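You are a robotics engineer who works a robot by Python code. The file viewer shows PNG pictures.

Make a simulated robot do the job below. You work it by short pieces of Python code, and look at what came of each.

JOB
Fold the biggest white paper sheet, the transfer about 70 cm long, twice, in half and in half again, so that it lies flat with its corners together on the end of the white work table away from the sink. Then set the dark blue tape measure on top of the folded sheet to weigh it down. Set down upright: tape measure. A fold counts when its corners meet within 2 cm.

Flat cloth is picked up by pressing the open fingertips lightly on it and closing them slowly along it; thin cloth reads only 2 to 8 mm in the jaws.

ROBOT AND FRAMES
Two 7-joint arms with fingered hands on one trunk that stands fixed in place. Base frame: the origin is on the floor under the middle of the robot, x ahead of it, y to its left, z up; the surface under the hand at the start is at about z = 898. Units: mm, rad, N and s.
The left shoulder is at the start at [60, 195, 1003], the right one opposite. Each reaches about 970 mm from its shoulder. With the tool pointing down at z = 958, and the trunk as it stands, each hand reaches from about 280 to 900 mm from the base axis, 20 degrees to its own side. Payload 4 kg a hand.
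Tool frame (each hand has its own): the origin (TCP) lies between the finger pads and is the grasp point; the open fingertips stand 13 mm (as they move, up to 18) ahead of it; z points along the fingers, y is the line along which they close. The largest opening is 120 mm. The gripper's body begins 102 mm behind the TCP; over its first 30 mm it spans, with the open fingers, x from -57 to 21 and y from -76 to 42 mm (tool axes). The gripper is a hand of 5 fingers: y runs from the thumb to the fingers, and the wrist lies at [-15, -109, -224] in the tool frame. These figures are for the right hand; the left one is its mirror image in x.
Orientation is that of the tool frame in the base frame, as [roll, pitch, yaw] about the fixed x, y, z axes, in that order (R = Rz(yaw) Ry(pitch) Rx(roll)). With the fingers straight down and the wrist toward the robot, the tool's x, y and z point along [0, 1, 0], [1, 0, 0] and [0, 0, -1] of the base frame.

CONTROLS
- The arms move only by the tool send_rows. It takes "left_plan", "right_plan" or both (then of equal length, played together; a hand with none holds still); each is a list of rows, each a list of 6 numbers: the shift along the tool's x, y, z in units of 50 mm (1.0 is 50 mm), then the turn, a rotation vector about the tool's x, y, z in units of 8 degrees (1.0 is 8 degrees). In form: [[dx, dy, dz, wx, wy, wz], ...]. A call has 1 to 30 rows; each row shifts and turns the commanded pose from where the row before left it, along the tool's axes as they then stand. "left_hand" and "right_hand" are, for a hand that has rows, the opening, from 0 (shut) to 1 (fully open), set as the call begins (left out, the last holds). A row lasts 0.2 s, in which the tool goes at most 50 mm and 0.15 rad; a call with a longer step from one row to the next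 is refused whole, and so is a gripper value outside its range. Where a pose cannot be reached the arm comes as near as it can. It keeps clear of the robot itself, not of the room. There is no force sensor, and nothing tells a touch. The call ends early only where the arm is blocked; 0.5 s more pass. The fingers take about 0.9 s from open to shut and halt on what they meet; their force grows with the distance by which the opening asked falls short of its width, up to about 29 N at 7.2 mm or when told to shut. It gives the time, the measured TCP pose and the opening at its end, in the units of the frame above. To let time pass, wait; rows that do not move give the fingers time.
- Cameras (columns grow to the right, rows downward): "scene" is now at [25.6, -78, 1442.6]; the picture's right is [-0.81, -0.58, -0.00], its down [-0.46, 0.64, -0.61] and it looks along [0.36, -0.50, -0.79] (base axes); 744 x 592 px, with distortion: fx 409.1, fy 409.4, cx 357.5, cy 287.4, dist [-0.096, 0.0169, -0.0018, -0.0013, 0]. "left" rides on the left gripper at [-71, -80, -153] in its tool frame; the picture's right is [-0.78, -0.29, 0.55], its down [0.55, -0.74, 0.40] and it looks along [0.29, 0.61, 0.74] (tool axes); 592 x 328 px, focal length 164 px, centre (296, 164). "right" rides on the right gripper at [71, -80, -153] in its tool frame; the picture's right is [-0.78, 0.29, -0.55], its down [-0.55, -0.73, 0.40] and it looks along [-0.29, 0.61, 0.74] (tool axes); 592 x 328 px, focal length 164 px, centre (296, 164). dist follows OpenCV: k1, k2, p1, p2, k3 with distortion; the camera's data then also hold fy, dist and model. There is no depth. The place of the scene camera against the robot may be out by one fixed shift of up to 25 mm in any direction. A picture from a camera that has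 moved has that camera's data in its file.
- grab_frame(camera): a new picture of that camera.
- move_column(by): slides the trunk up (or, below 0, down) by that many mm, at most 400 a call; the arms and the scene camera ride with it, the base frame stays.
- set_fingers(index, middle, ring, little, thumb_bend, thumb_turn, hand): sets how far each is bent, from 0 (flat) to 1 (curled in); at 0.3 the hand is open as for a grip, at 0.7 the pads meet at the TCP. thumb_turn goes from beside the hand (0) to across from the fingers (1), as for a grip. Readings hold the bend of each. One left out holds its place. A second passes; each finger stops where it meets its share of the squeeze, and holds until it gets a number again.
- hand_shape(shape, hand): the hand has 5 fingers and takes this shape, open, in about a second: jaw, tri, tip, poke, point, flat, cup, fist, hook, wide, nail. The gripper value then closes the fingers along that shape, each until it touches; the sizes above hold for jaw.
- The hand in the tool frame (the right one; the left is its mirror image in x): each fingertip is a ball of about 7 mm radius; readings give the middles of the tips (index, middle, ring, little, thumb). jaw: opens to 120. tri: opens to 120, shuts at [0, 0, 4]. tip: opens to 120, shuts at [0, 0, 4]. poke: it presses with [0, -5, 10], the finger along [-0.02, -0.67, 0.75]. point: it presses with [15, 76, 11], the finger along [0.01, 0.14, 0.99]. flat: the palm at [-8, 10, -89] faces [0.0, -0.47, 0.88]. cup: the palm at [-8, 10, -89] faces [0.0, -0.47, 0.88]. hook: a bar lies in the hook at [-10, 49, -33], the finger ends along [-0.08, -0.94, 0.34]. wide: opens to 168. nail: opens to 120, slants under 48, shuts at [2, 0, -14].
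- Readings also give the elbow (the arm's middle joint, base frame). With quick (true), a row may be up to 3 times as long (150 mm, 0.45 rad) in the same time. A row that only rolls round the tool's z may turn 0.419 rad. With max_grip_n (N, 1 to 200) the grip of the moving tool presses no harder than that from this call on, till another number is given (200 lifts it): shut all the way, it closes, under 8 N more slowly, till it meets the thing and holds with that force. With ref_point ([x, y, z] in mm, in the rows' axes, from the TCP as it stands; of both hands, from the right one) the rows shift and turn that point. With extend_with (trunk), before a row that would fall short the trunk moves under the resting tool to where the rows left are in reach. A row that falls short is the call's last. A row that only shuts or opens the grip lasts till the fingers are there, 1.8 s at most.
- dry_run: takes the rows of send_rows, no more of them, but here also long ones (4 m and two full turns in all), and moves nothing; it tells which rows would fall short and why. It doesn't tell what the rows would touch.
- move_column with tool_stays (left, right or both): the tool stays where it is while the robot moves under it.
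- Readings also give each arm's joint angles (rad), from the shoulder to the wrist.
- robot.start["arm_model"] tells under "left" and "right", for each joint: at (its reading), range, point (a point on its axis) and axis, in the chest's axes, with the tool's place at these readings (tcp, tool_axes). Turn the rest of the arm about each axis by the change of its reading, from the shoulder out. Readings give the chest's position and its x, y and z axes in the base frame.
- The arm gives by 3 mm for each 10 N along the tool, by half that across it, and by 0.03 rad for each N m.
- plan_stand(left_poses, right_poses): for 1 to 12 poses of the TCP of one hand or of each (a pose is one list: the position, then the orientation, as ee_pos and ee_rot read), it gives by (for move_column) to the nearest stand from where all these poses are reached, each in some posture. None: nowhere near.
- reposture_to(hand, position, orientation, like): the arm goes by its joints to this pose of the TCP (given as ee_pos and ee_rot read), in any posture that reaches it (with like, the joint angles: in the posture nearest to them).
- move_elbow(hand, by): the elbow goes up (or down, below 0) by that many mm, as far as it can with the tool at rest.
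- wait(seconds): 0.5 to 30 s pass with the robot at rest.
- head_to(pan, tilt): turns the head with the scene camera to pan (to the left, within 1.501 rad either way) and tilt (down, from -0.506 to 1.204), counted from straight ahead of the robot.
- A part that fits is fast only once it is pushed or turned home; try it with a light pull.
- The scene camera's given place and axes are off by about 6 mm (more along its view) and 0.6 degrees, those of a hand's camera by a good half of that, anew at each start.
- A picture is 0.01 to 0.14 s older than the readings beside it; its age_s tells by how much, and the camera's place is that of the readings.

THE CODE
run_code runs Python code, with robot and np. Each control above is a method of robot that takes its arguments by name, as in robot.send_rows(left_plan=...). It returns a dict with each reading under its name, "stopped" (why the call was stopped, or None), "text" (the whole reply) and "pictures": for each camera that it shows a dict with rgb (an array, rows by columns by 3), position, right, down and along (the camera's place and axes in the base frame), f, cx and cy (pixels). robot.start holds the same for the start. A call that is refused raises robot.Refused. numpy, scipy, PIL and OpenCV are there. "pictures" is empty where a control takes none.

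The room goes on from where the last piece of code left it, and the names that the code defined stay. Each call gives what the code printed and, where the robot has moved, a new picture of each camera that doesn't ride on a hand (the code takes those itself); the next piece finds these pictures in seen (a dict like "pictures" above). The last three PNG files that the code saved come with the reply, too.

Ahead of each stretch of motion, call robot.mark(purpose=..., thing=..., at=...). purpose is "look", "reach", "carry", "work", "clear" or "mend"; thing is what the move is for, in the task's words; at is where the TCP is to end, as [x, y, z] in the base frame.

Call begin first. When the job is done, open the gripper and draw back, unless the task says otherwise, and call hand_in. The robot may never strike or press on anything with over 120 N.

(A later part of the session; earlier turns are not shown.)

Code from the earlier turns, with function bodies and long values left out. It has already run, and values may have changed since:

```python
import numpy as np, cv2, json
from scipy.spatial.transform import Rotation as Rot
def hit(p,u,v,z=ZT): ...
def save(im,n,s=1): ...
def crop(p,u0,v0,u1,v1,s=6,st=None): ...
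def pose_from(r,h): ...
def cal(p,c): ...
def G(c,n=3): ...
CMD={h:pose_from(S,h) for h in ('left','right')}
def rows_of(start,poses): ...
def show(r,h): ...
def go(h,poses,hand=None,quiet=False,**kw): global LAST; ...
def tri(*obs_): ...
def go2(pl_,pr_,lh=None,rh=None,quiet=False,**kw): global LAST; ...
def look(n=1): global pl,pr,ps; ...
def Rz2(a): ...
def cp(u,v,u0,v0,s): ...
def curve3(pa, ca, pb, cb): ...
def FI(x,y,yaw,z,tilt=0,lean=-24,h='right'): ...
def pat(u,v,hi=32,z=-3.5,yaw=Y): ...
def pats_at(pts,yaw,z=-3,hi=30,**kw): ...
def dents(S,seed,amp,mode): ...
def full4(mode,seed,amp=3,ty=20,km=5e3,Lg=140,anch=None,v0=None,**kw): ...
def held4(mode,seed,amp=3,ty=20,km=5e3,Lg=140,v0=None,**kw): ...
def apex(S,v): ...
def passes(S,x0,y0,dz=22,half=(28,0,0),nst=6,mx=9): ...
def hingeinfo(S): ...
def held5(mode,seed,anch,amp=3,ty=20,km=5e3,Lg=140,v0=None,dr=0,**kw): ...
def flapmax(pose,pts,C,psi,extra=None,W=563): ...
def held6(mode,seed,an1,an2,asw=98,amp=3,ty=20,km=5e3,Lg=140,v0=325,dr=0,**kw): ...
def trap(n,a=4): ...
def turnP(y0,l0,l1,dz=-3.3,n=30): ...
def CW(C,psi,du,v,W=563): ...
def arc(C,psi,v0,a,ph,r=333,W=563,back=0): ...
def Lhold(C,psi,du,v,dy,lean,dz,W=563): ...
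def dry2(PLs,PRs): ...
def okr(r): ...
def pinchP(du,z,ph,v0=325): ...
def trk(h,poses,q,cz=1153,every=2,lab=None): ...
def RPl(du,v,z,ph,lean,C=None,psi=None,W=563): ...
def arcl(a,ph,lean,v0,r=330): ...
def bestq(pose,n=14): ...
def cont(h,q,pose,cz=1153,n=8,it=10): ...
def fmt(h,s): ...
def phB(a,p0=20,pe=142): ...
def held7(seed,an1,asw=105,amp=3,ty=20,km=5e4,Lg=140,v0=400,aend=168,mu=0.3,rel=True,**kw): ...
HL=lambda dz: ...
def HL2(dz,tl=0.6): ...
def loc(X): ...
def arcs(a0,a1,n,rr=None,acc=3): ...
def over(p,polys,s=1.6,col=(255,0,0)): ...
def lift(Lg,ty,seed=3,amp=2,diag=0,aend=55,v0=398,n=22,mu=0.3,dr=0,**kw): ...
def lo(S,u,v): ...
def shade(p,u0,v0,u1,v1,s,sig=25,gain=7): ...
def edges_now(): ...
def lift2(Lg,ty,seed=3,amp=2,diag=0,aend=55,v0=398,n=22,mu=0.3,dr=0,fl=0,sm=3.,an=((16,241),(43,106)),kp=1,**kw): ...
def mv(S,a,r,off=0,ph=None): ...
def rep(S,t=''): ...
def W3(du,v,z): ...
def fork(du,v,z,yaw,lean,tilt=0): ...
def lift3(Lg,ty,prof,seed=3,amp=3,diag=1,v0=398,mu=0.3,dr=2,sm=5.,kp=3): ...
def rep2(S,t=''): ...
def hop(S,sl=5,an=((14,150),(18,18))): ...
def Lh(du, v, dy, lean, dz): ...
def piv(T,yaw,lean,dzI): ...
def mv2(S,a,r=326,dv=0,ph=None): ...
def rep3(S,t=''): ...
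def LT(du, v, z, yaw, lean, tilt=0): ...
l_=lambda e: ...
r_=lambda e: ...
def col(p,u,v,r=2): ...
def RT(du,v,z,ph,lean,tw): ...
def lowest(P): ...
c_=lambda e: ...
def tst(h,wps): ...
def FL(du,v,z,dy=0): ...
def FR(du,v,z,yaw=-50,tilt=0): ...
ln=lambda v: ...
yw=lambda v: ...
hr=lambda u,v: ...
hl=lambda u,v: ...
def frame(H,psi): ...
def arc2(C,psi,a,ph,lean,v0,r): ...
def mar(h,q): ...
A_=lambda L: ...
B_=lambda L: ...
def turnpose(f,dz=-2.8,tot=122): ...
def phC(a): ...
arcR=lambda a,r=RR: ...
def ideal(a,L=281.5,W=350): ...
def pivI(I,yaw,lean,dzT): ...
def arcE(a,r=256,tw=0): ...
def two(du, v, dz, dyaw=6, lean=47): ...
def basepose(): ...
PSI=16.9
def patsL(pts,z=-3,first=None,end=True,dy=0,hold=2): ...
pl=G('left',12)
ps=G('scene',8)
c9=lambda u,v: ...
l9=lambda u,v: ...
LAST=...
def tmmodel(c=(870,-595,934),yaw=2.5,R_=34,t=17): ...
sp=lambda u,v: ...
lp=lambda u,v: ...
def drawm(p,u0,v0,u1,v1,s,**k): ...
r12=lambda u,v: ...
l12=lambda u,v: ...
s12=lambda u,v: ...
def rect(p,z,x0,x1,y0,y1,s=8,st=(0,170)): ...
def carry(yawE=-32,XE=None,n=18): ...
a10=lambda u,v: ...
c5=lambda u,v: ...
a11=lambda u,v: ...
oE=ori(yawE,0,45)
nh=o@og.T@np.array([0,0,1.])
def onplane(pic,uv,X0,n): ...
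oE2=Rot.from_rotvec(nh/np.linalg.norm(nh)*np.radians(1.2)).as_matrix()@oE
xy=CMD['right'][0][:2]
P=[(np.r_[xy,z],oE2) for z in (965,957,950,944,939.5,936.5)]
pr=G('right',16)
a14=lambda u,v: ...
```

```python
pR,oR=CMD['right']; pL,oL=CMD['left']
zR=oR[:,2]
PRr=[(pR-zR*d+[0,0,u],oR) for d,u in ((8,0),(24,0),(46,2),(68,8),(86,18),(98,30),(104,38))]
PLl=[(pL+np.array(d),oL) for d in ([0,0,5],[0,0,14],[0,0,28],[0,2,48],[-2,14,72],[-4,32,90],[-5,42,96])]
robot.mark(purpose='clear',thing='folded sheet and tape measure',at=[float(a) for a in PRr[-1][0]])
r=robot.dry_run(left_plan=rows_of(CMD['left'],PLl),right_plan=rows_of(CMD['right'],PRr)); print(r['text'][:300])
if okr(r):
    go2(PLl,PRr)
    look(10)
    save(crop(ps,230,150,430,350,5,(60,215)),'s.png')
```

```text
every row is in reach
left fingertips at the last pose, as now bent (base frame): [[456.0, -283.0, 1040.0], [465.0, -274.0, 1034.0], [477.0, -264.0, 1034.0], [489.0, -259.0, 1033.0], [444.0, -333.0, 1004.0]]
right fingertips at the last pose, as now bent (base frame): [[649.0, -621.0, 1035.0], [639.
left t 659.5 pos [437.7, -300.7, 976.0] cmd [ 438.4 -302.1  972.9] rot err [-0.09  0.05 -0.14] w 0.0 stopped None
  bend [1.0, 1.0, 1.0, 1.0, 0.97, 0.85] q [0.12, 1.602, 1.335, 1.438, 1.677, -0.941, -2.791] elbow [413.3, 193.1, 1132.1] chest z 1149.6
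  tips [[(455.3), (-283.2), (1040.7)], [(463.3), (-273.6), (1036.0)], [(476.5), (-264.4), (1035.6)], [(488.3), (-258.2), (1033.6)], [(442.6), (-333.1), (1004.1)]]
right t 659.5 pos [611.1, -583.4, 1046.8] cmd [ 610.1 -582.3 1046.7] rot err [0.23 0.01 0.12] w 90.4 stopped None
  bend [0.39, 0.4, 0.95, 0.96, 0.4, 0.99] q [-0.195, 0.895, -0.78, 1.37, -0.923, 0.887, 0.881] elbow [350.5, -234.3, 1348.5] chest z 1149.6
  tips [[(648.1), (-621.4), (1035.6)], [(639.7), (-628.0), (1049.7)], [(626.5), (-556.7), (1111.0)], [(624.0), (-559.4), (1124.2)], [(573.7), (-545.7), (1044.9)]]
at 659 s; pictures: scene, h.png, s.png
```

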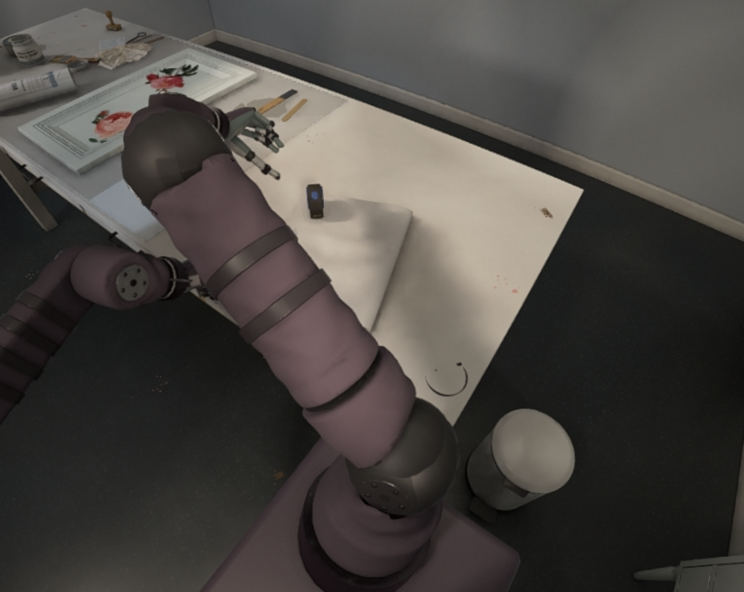

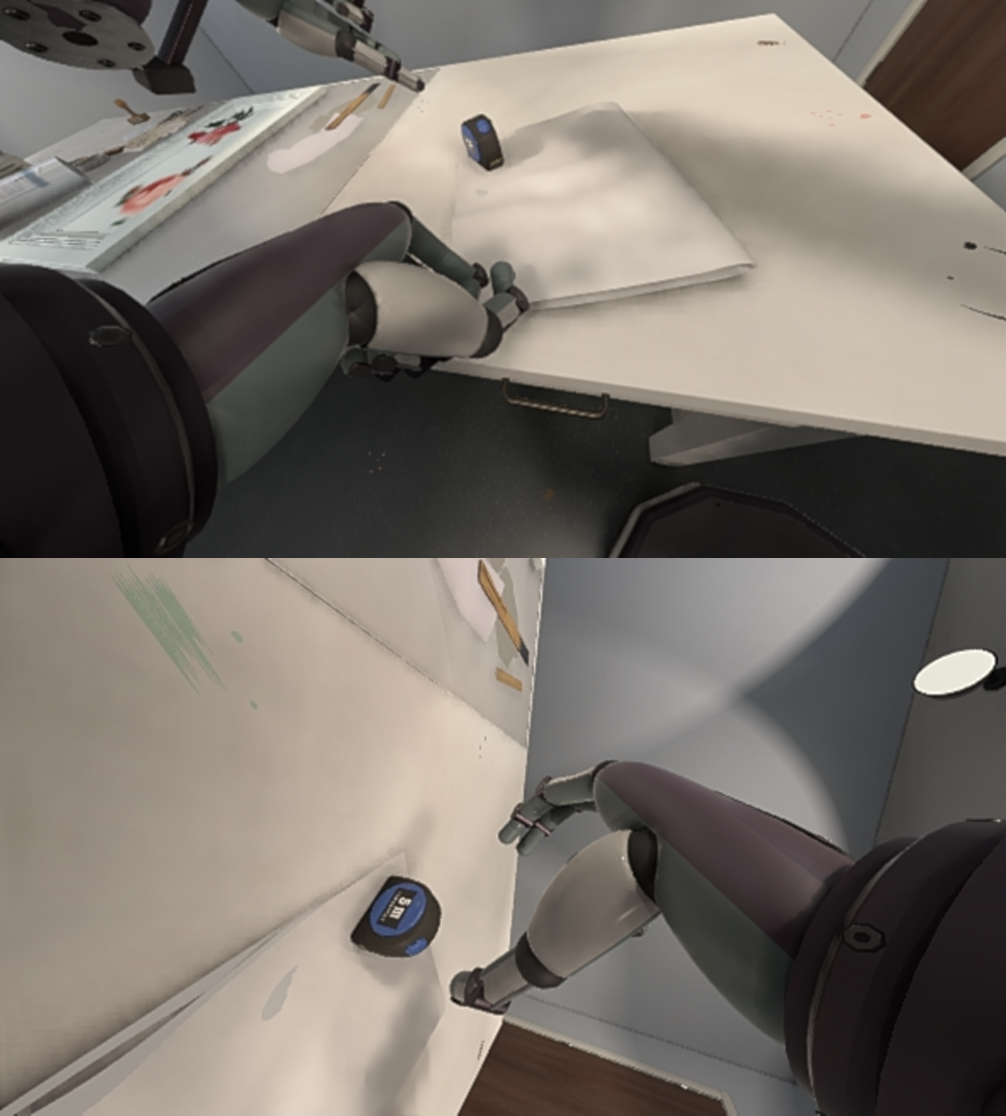

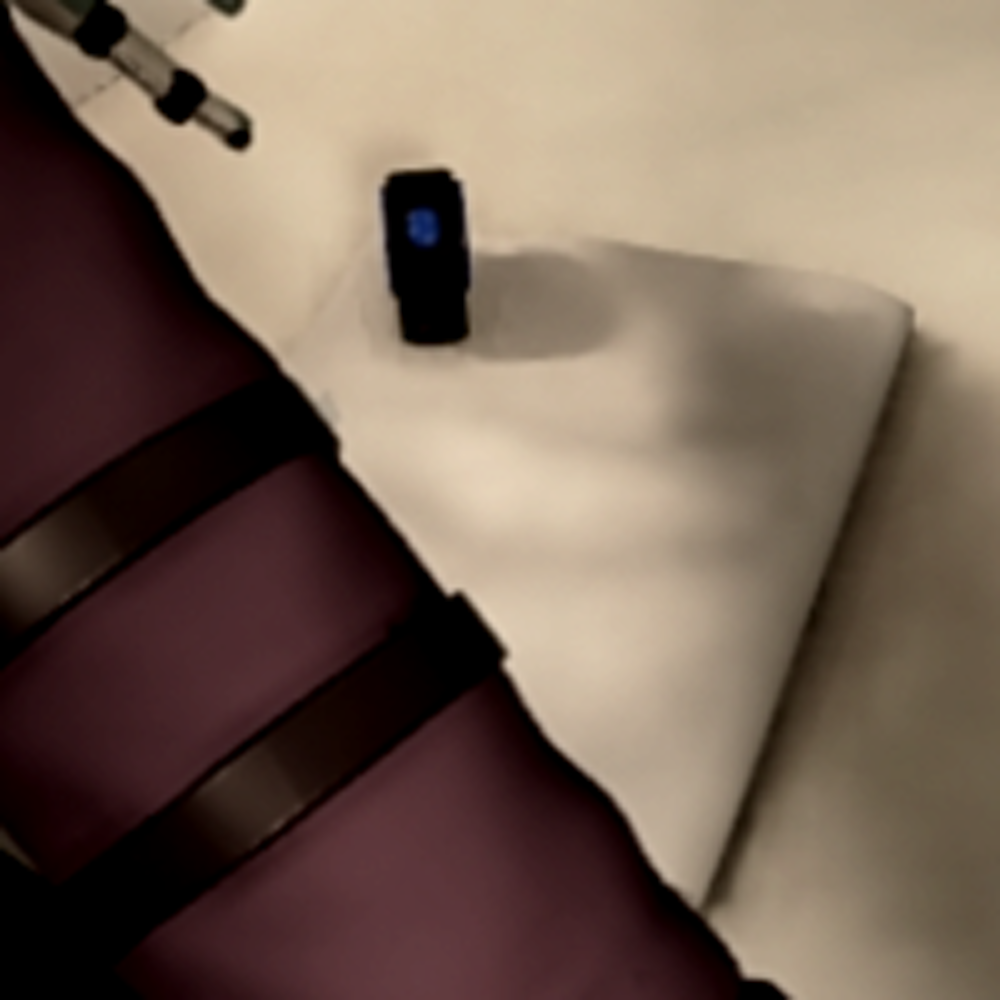

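```python
pr=G('right',16); pl=G('left',12); ps=G('scene',8)
save(crop(pr,170,150,280,260,10,(60,215)),'a.png')
save(crop(pl,255,50,455,190,6,(90,225)),'b.png')
save(crop(pr,0,190,290,328,4,(90,225)),'c.png')
```

```text
at 659 s; pictures: a.png, b.png, c.png
```

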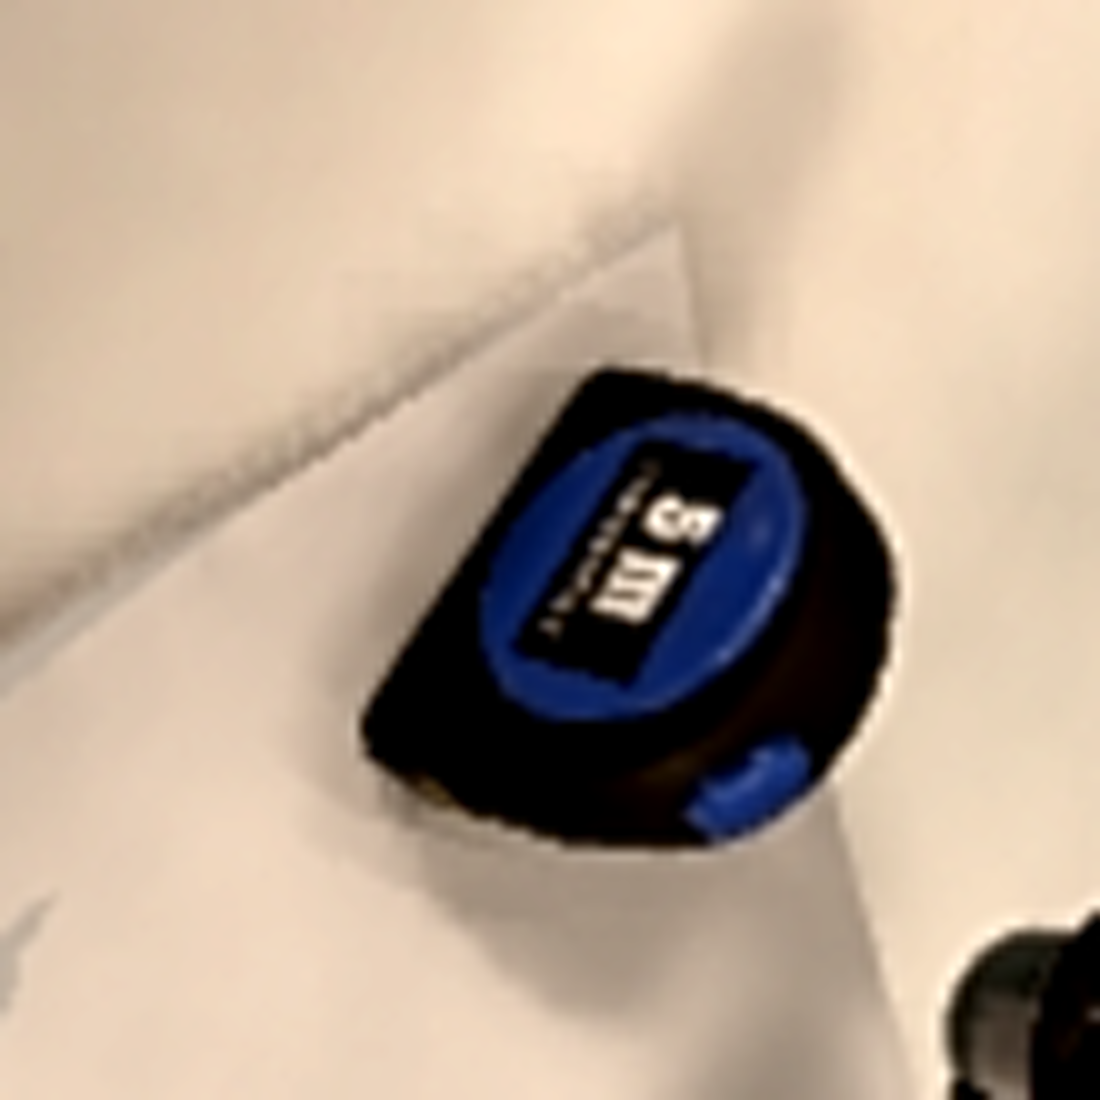

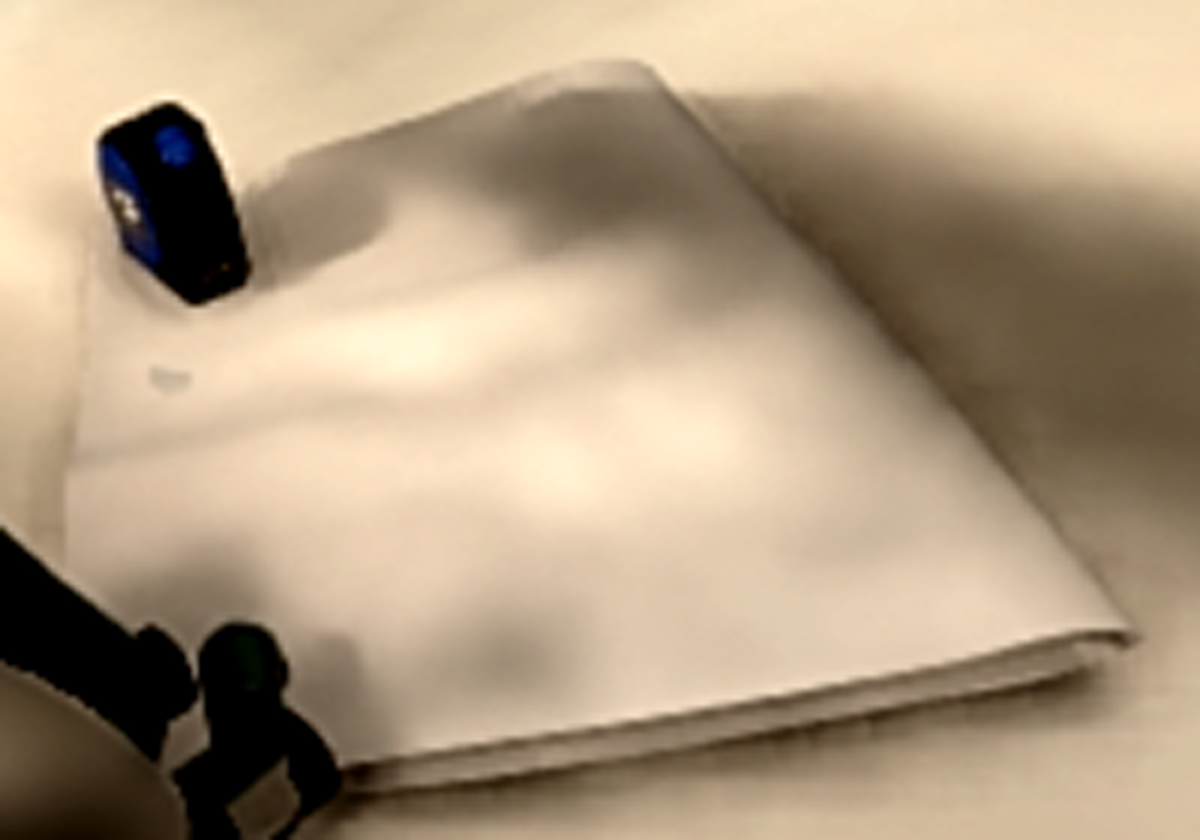

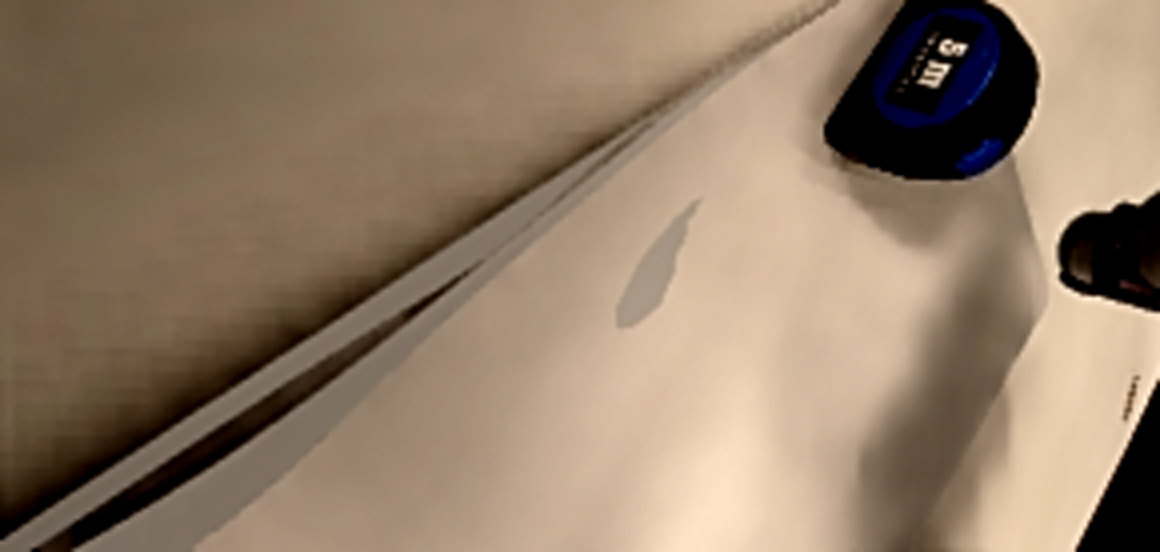

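```python
ra=lambda u,v: cp(u,v,170,150,10); lb=lambda u,v: cp(u,v,255,50,6); rc=lambda u,v: cp(u,v,0,190,4); s5=lambda u,v: cp(u,v,230,150,5)
print('tip',[loc(hit(pr,*ra(678,222),899+z)).round(0).tolist() for z in (1,5,9)])
Bt,e=tri((pr,ra(750,788)),(pl,lb(175,145)),(ps,s5(423,228))); print('button',loc(Bt).round(1),e)
Yl,e=tri((pr,ra(432,793)),(pl,lb(218,275))); print('hook',loc(Yl).round(1),e)
Lb,e=tri((pr,ra(635,565)),(pl,lb(125,207))); print('label',loc(Lb).round(1),e)
d=Bt-Yl; aa=oE[:,1]; nn=np.cross([0,0,1],aa); print('button-hook a,n,u',d@aa,d@nn,d[2],'(start: 18.5, 0, 48)')
du_=np.r_[Rz2(PSI)[:,0],0]
for uv in [(760,50),(560,205),(420,345),(310,450),(195,548)]:
    print('top edge',loc(onplane(pr,rc(*uv),W3(282,0,0),du_)).round(0))
for uv in [(560,165),(300,335),(10,528)]:
    print('bottom edge',loc(hit(pr,*rc(*uv),900)).round(0))
es=[s5(*a) for a in [(600,240),(680,253),(760,264),(830,275),(880,291),(910,310)]]
el=[lb(*a) for a in [(250,190),(300,155),(400,120),(500,85),(570,66),(620,60),(652,68)]]
print(np.array([np.r_[loc(x[:3]),x[3]] for x in curve3(ps,es,pl,el)]).round(0))
vv=np.r_[-Rz2(PSI)[:,1],0]
for uv in [(360,765),(600,727),(850,680),(1060,630),(1135,637)]:
    print('near top',loc(onplane(pl,lb(*uv),W3(0,5,0),vv)).round(0))
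```

```text
tip [[279.0, 353.0, 1.0], [281.0, 349.0, 5.0], [284.0, 344.0, 9.0]]
button [226.8 279.   62.4] [[-0.9, -0.2], [0.7, -0.3], [-0.5, -0.5]]
hook [222.2 264.8  12.9] [[-0.5, -0.1], [0.1, -0.3]]
label [255.6 288.5  39. ] [[-0.7, -0.2], [0.1, -0.5]]
button-hook a,n,u 14.895204568058194 -1.839260959108393 49.5 (start: 18.5, 0, 48)
top edge [282. 250.   6.]
top edge [282. 186.  16.]
top edge [282. 154.  30.]
top edge [282. 137.  36.]
top edge [282. 124.  39.]
bottom edge [282. 194.   1.]
bottom edge [280. 147.   1.]
bottom edge [279. 114.   1.]
[[165. 350.  14.   0.]
 [123. 348.  20.   0.]
 [ 82. 349.  24.   0.]
 [ 49. 354.  23.   0.]
 [ 24. 355.  19.   0.]
 [  8. 355.  12.   0.]]
near top [201.   5.  20.]
near top [138.   5.  18.]
near top [76.  5. 20.]
near top [29.  5. 26.]
near top [ 7.  5. 17.]
at 659 s; pictures: none, as the robot has not moved
```

```python
save(crop(pl,245,75,305,165,10,(150,215)),'a.png')
el=[lb(*a) for a in [(88,250),(84,330),(78,400),(70,470),(65,520),(66,570)]]
for nm,es in (('inner',[(560,205),(420,345),(310,450),(195,548)]),('outer',[(480,262),(350,362),(200,465),(78,548)]),('A',[(470,265),(300,365),(150,465),(35,548)])):
    print(nm,np.array([np.r_[loc(x[:3]),x[3]] for x in curve3(pr,[rc(*a) for a in es],pl,el)]).round(0).tolist())
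    print('   plane',[loc(onplane(pr,rc(*a),W3(282,0,0),du_)).round(0).tolist() for a in es])
print([loc(onplane(pl,a,W3(282,0,0),du_)).round(0).tolist() for a in el], loc(pl['position']),loc(pr['position']))
```

```text
inner [[283.0, 186.0, 17.0, 0.0], [280.0, 155.0, 27.0, 0.0], [279.0, 138.0, 32.0, 0.0], [278.0, 124.0, 35.0, 0.0]]
   plane [[282.0, 186.0, 16.0], [282.0, 154.0, 30.0], [282.0, 137.0, 36.0], [282.0, 124.0, 39.0]]
outer [[283.0, 169.0, 19.0, 0.0], [283.0, 148.0, 22.0, 0.0], [283.0, 129.0, 23.0, 0.0], [283.0, 118.0, 23.0, 0.0]]
   plane [[282.0, 170.0, 18.0], [282.0, 148.0, 21.0], [282.0, 129.0, 21.0], [282.0, 117.0, 21.0]]
A [[283.0, 168.0, 18.0, 0.0], [285.0, 144.0, 17.0, 0.0], [285.0, 126.0, 18.0, 0.0], [285.0, 115.0, 19.0, 0.0]]
   plane [[282.0, 168.0, 16.0], [282.0, 144.0, 12.0], [282.0, 126.0, 13.0], [282.0, 115.0, 15.0]]
[[282.0, 315.0, 9.0], [282.0, 245.0, 12.0], [282.0, 190.0, 18.0], [282.0, 142.0, 24.0], [282.0, 113.0, 27.0], [282.0, 93.0, 25.0]] [ 202.152  -132.0261  242.8228] [416.4081 130.8357 208.5282]
at 659 s; pictures: a.png
```

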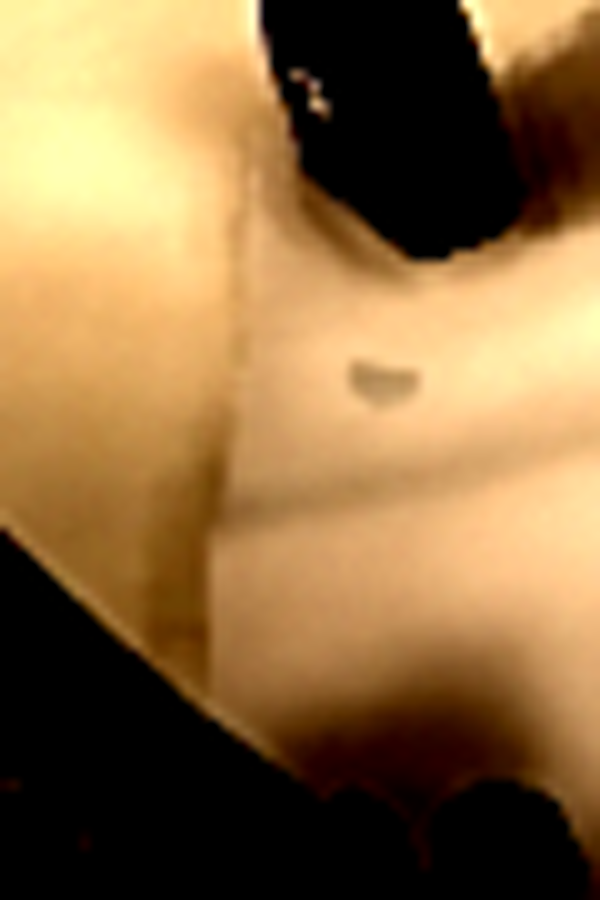

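```python
pR,oR=CMD['right']; pL,oL=CMD['left']
eR=pR+[25,45,55]; eL=np.array([515,-195,1005.])
PRr=[(pR+(eR-pR)*f,oR) for f in trap(5,2)]; PLl=[(pL+(eL-pL)*f,oL) for f in trap(5,2)]
robot.mark(purpose='clear',thing='folded sheet and tape measure',at=[float(a) for a in eR])
r=robot.dry_run(left_plan=rows_of(CMD['left'],PLl),right_plan=rows_of(CMD['right'],PRr)); print(r['text'][:300])
if okr(r):
    go2(PLl,PRr,rh=1.0)
    LAST=robot.hand_shape(shape='jaw',hand='left'); show(LAST,'left')
    look(12)
    save(crop(pl,270,60,450,210,6,(90,225)),'b.png')
```

```text
left hand would fall short: row 5 (row 5: joint 7 at its end (1 is at the shoulder); short by 9.0 mm and 0.0 rad; another posture of the arm reaches the last pose; with extend_with the robot looks for a place from which the rows are in reach)
left fingertips at the last pose, as now bent (base frame
at 659 s; pictures: scene
```

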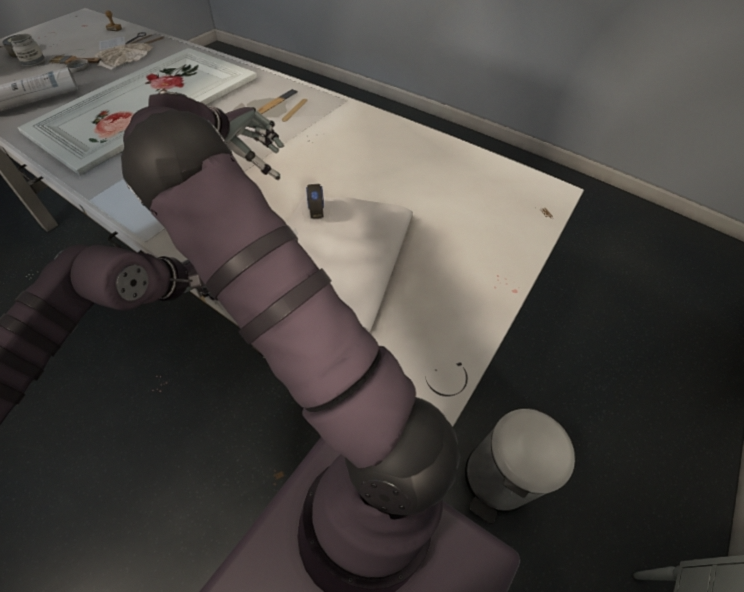

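```python
eL=np.array([520,-200,1005.])
PLl=[(pL+(eL-pL)*f,Rot.from_euler('z',15*f,degrees=True).as_matrix()@oL) for f in trap(5,2)]
r=robot.dry_run(left_plan=rows_of(CMD['left'],PLl),right_plan=rows_of(CMD['right'],PRr)); print(r['text'][:200])
if okr(r):
    go2(PLl,PRr,rh=1.0)
    LAST=robot.hand_shape(shape='jaw',hand='left'); show(LAST,'left')
    look(12)
    save(crop(pl,290,60,490,230,6,(90,225)),'b.png')
```

```text
every row is in reach
left fingertips at the last pose, as now bent (base frame): [[532.0, -176.0, 1072.0], [538.0, -165.0, 1067.0], [547.0, -153.0, 1066.0], [557.0, -144.0, 1065.0], [532.0, -228.0, 1
left t 661.0 pos [520.2, -200.5, 1005.8] cmd [ 520. -200. 1005.] rot err [-0.12  0.22 -0.2 ] w 0.0 stopped None
  bend [1.0, 1.0, 1.0, 1.0, 0.97, 0.85] q [0.339, 1.456, 1.379, 1.525, 1.658, -0.96, -2.658] elbow [401.4, 282.5, 1154.6] chest z 1149.6
  tips [[(532.5), (-179.2), (1070.5)], [(537.8), (-167.8), (1065.9)], [(548.1), (-155.5), (1065.6)], [(557.9), (-146.5), (1063.6)], [(533.3), (-230.5), (1033.8)]]
right t 661.0 pos [636.2, -539.1, 1100.4] cmd [ 635.1 -537.3 1101.7] rot err [0.23 0.01 0.12] w 119.8 stopped None
  bend [0.3, 0.3, 0.95, 0.96, 0.3, 0.98] q [-0.246, 0.876, -0.73, 1.248, -0.88, 1.052, 0.791] elbow [345.3, -220.3, 1360.6] chest z 1149.6
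  tips [[(681.0), (-586.1), (1089.5)], [(674.4), (-595.5), (1102.6)], [(651.6), (-512.4), (1164.6)], [(649.1), (-515.1), (1177.8)], [(590.7), (-490.3), (1102.2)]]
left t 661.9 pos [520.1, -200.8, 1005.6] cmd [ 520. -200. 1005.] rot err [-0.11  0.22 -0.04] w 111.8 stopped None
  bend [0.33, 0.33, 0.38, 0.39, 0.32, 0.96] q [0.339, 1.457, 1.379, 1.525, 1.66, -0.96, -2.662] elbow [401.4, 282.5, 1154.6] chest z 1149.6
  tips [[(558.1), (-250.9), (1002.4)], [(569.2), (-239.7), (996.5)], [(575.6), (-223.7), (994.4)], [(592.6), (-209.9), (998.4)], [(473.9), (-157.0), (1003.4)]]
at 663 s; pictures: scene, h.png, b.png
```

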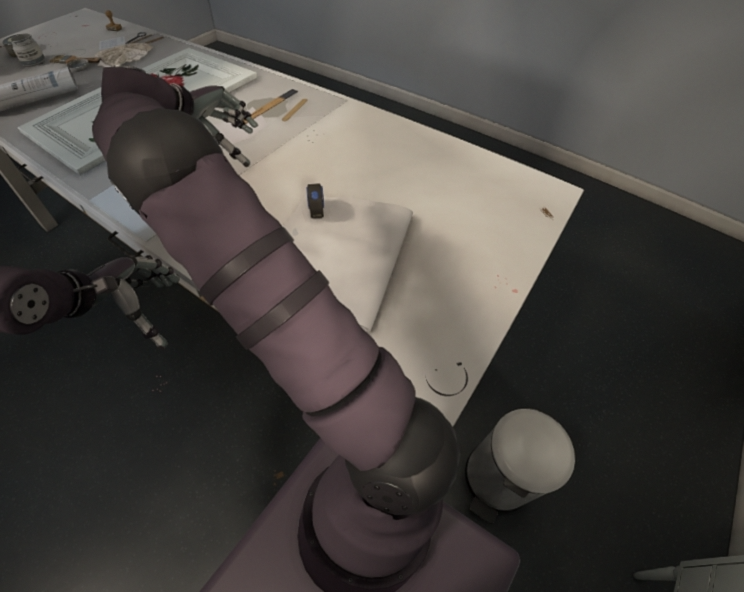

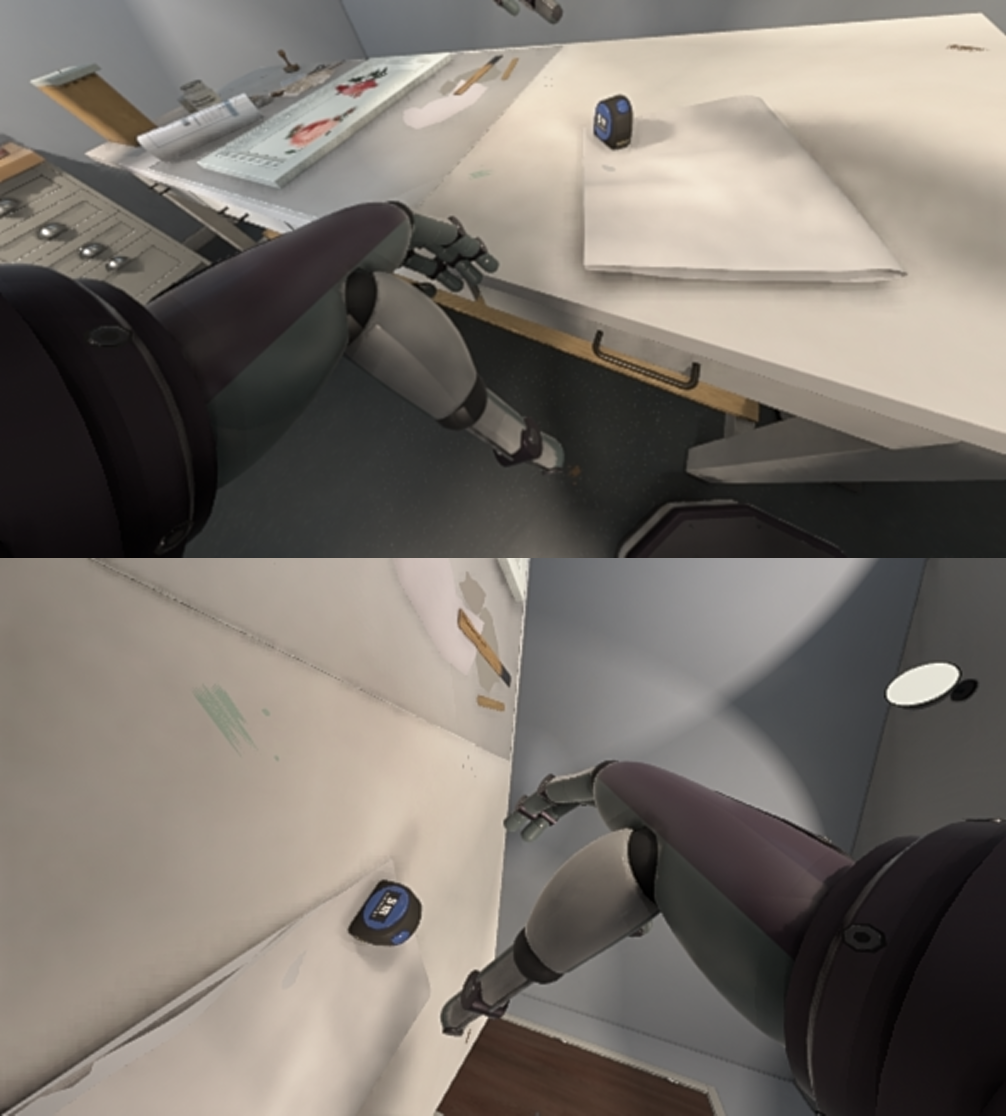

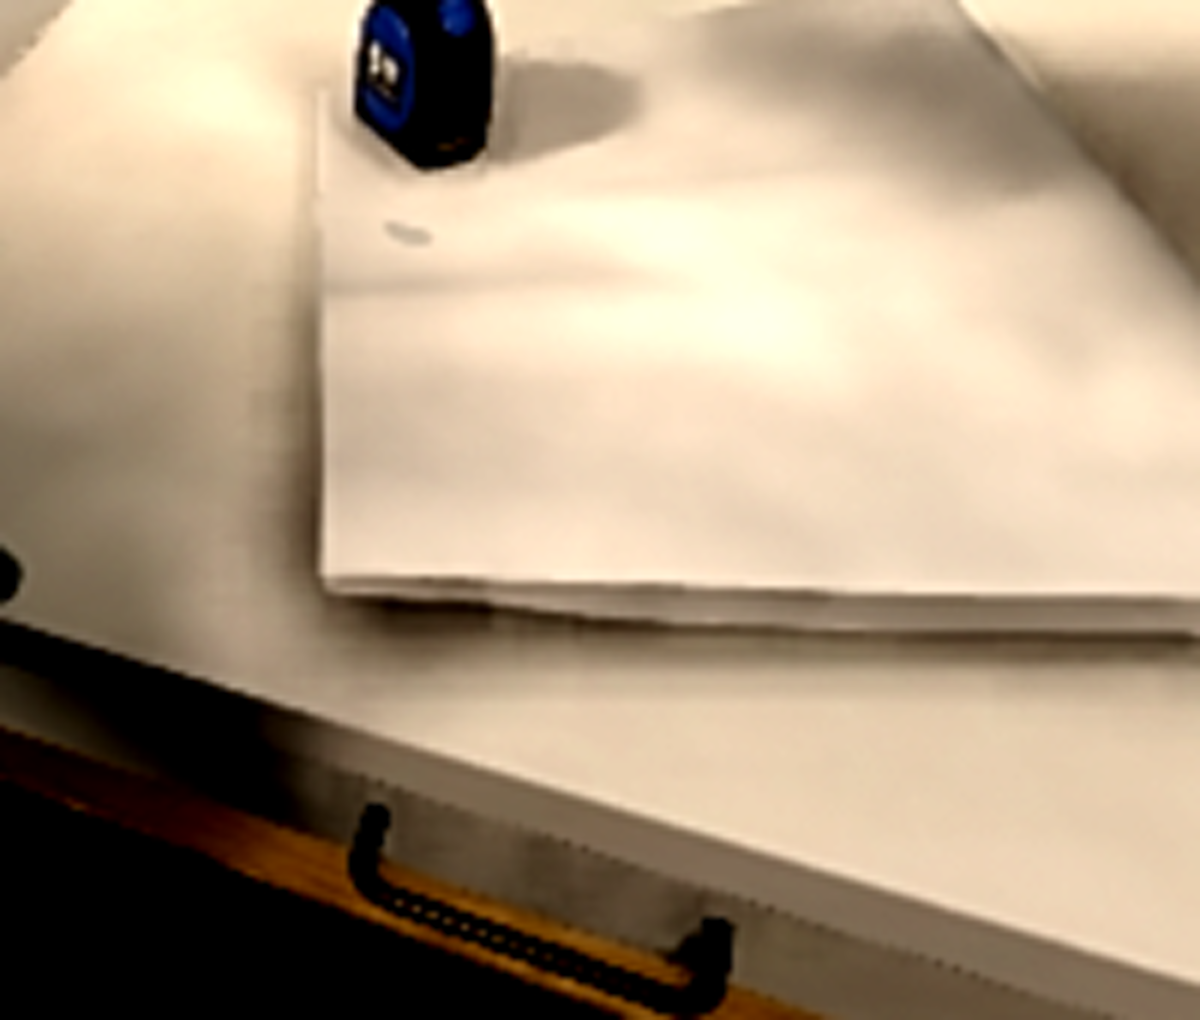

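```python
b0=tri((pl,hl(622,105)),(pr,hr(401,938)))
pl0=pl
LAST=robot.wait(seconds=4)
look(10)
print(b0)
save(np.hstack([crop(pl0,330,45,400,105,9),crop(pl,330,45,400,105,9)]),'a.png')
s0=cal(robot.start['pictures']['scene'],'scene') if 'scene' in robot.start['pictures'] else None
try:
    save(np.hstack([rect(s0,900,0,1500,-1200,-250,0.5,(0,230)),rect(ps,900,0,1500,-1200,-250,0.5,(0,230))]),'b.png')
except Exception as e: print(e)
```

```text
(array([ 539.3, -613.4,  964.9]), [[0.3, -0.6], [-0.6, -0.3]])
at 668 s; pictures: scene, h.png, a.png, b.png
```

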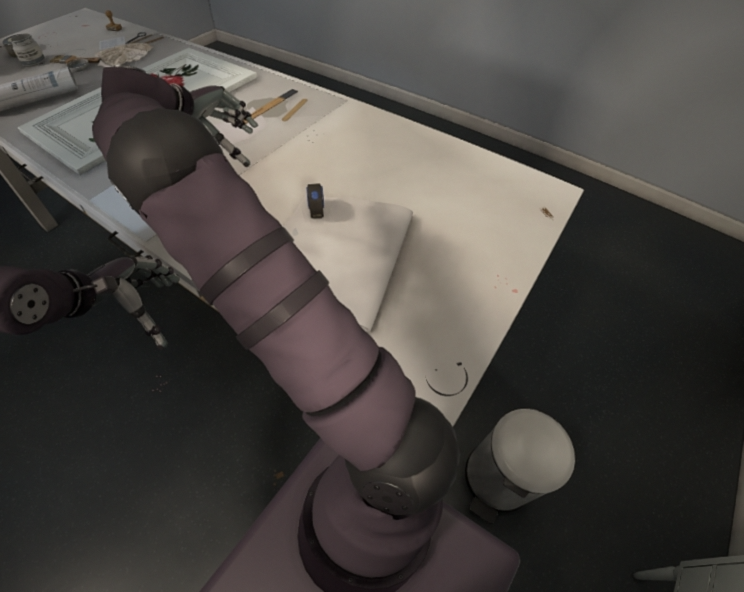

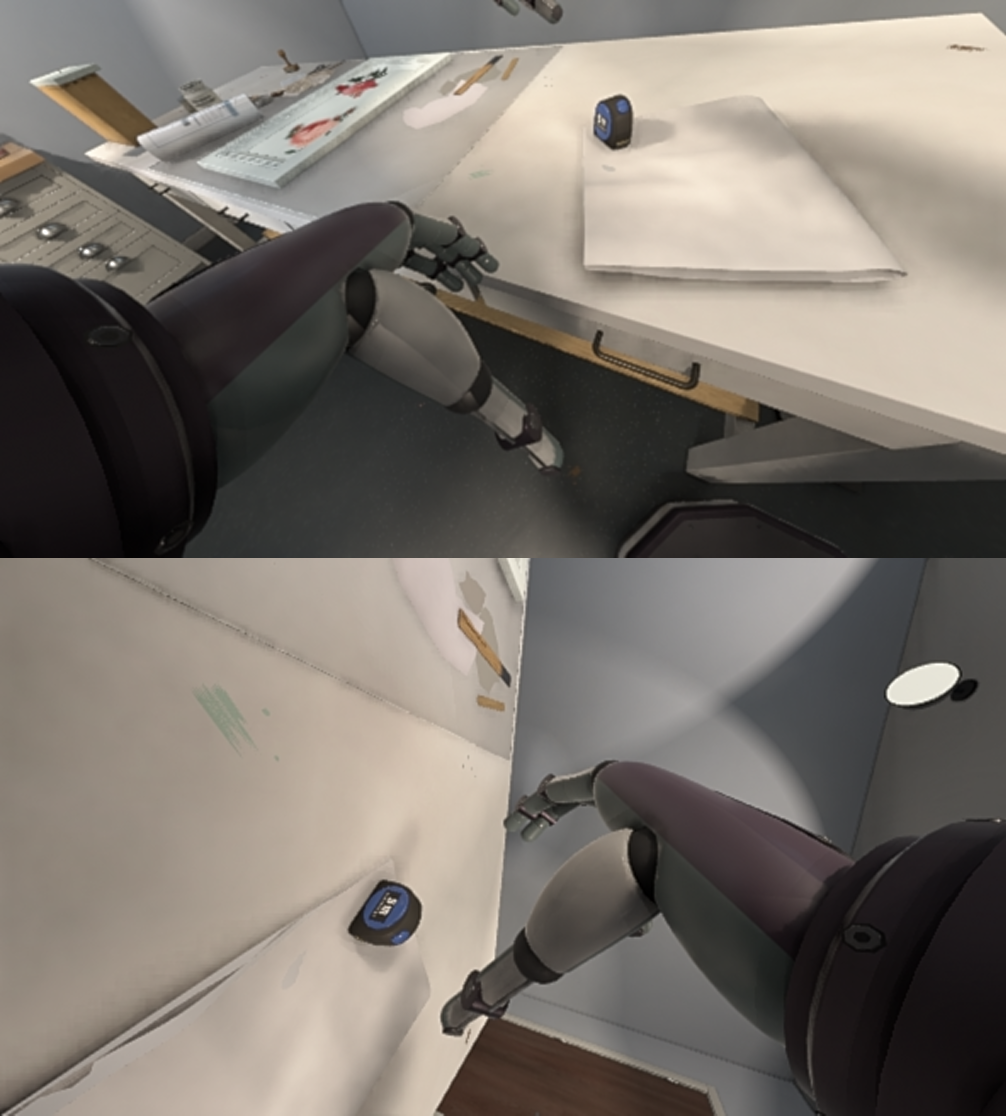

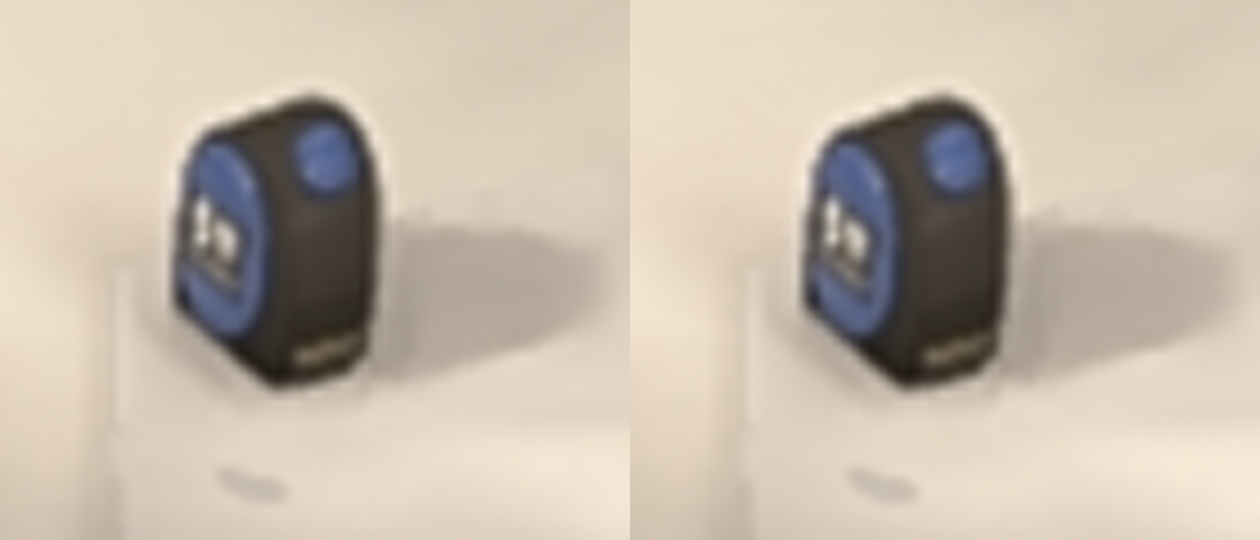

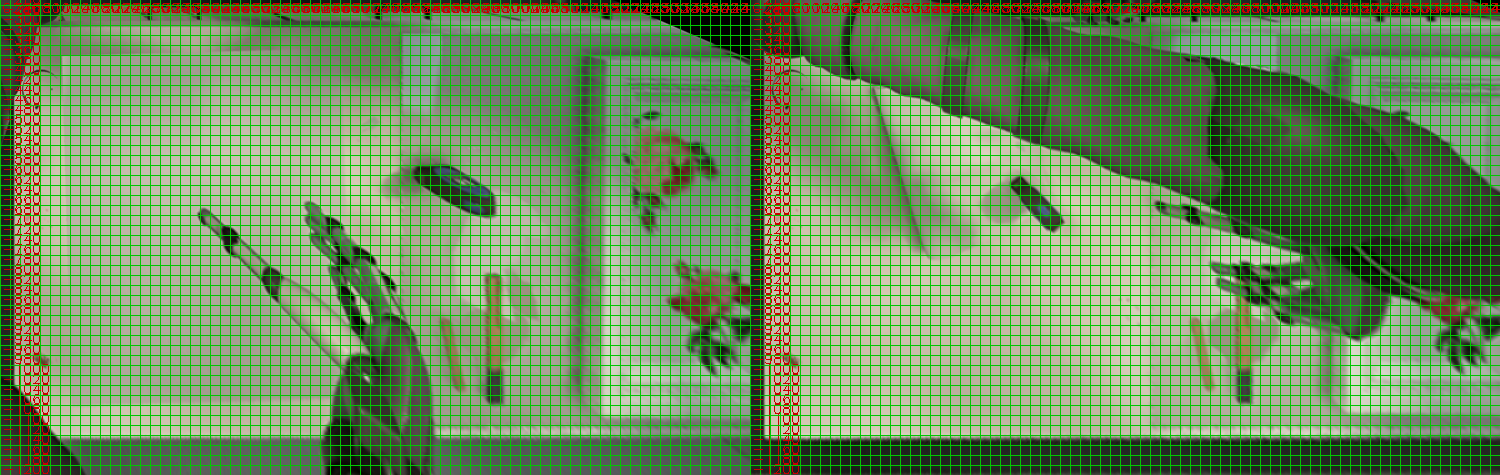

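Request:
hand_in()

```text
Handed in.
```

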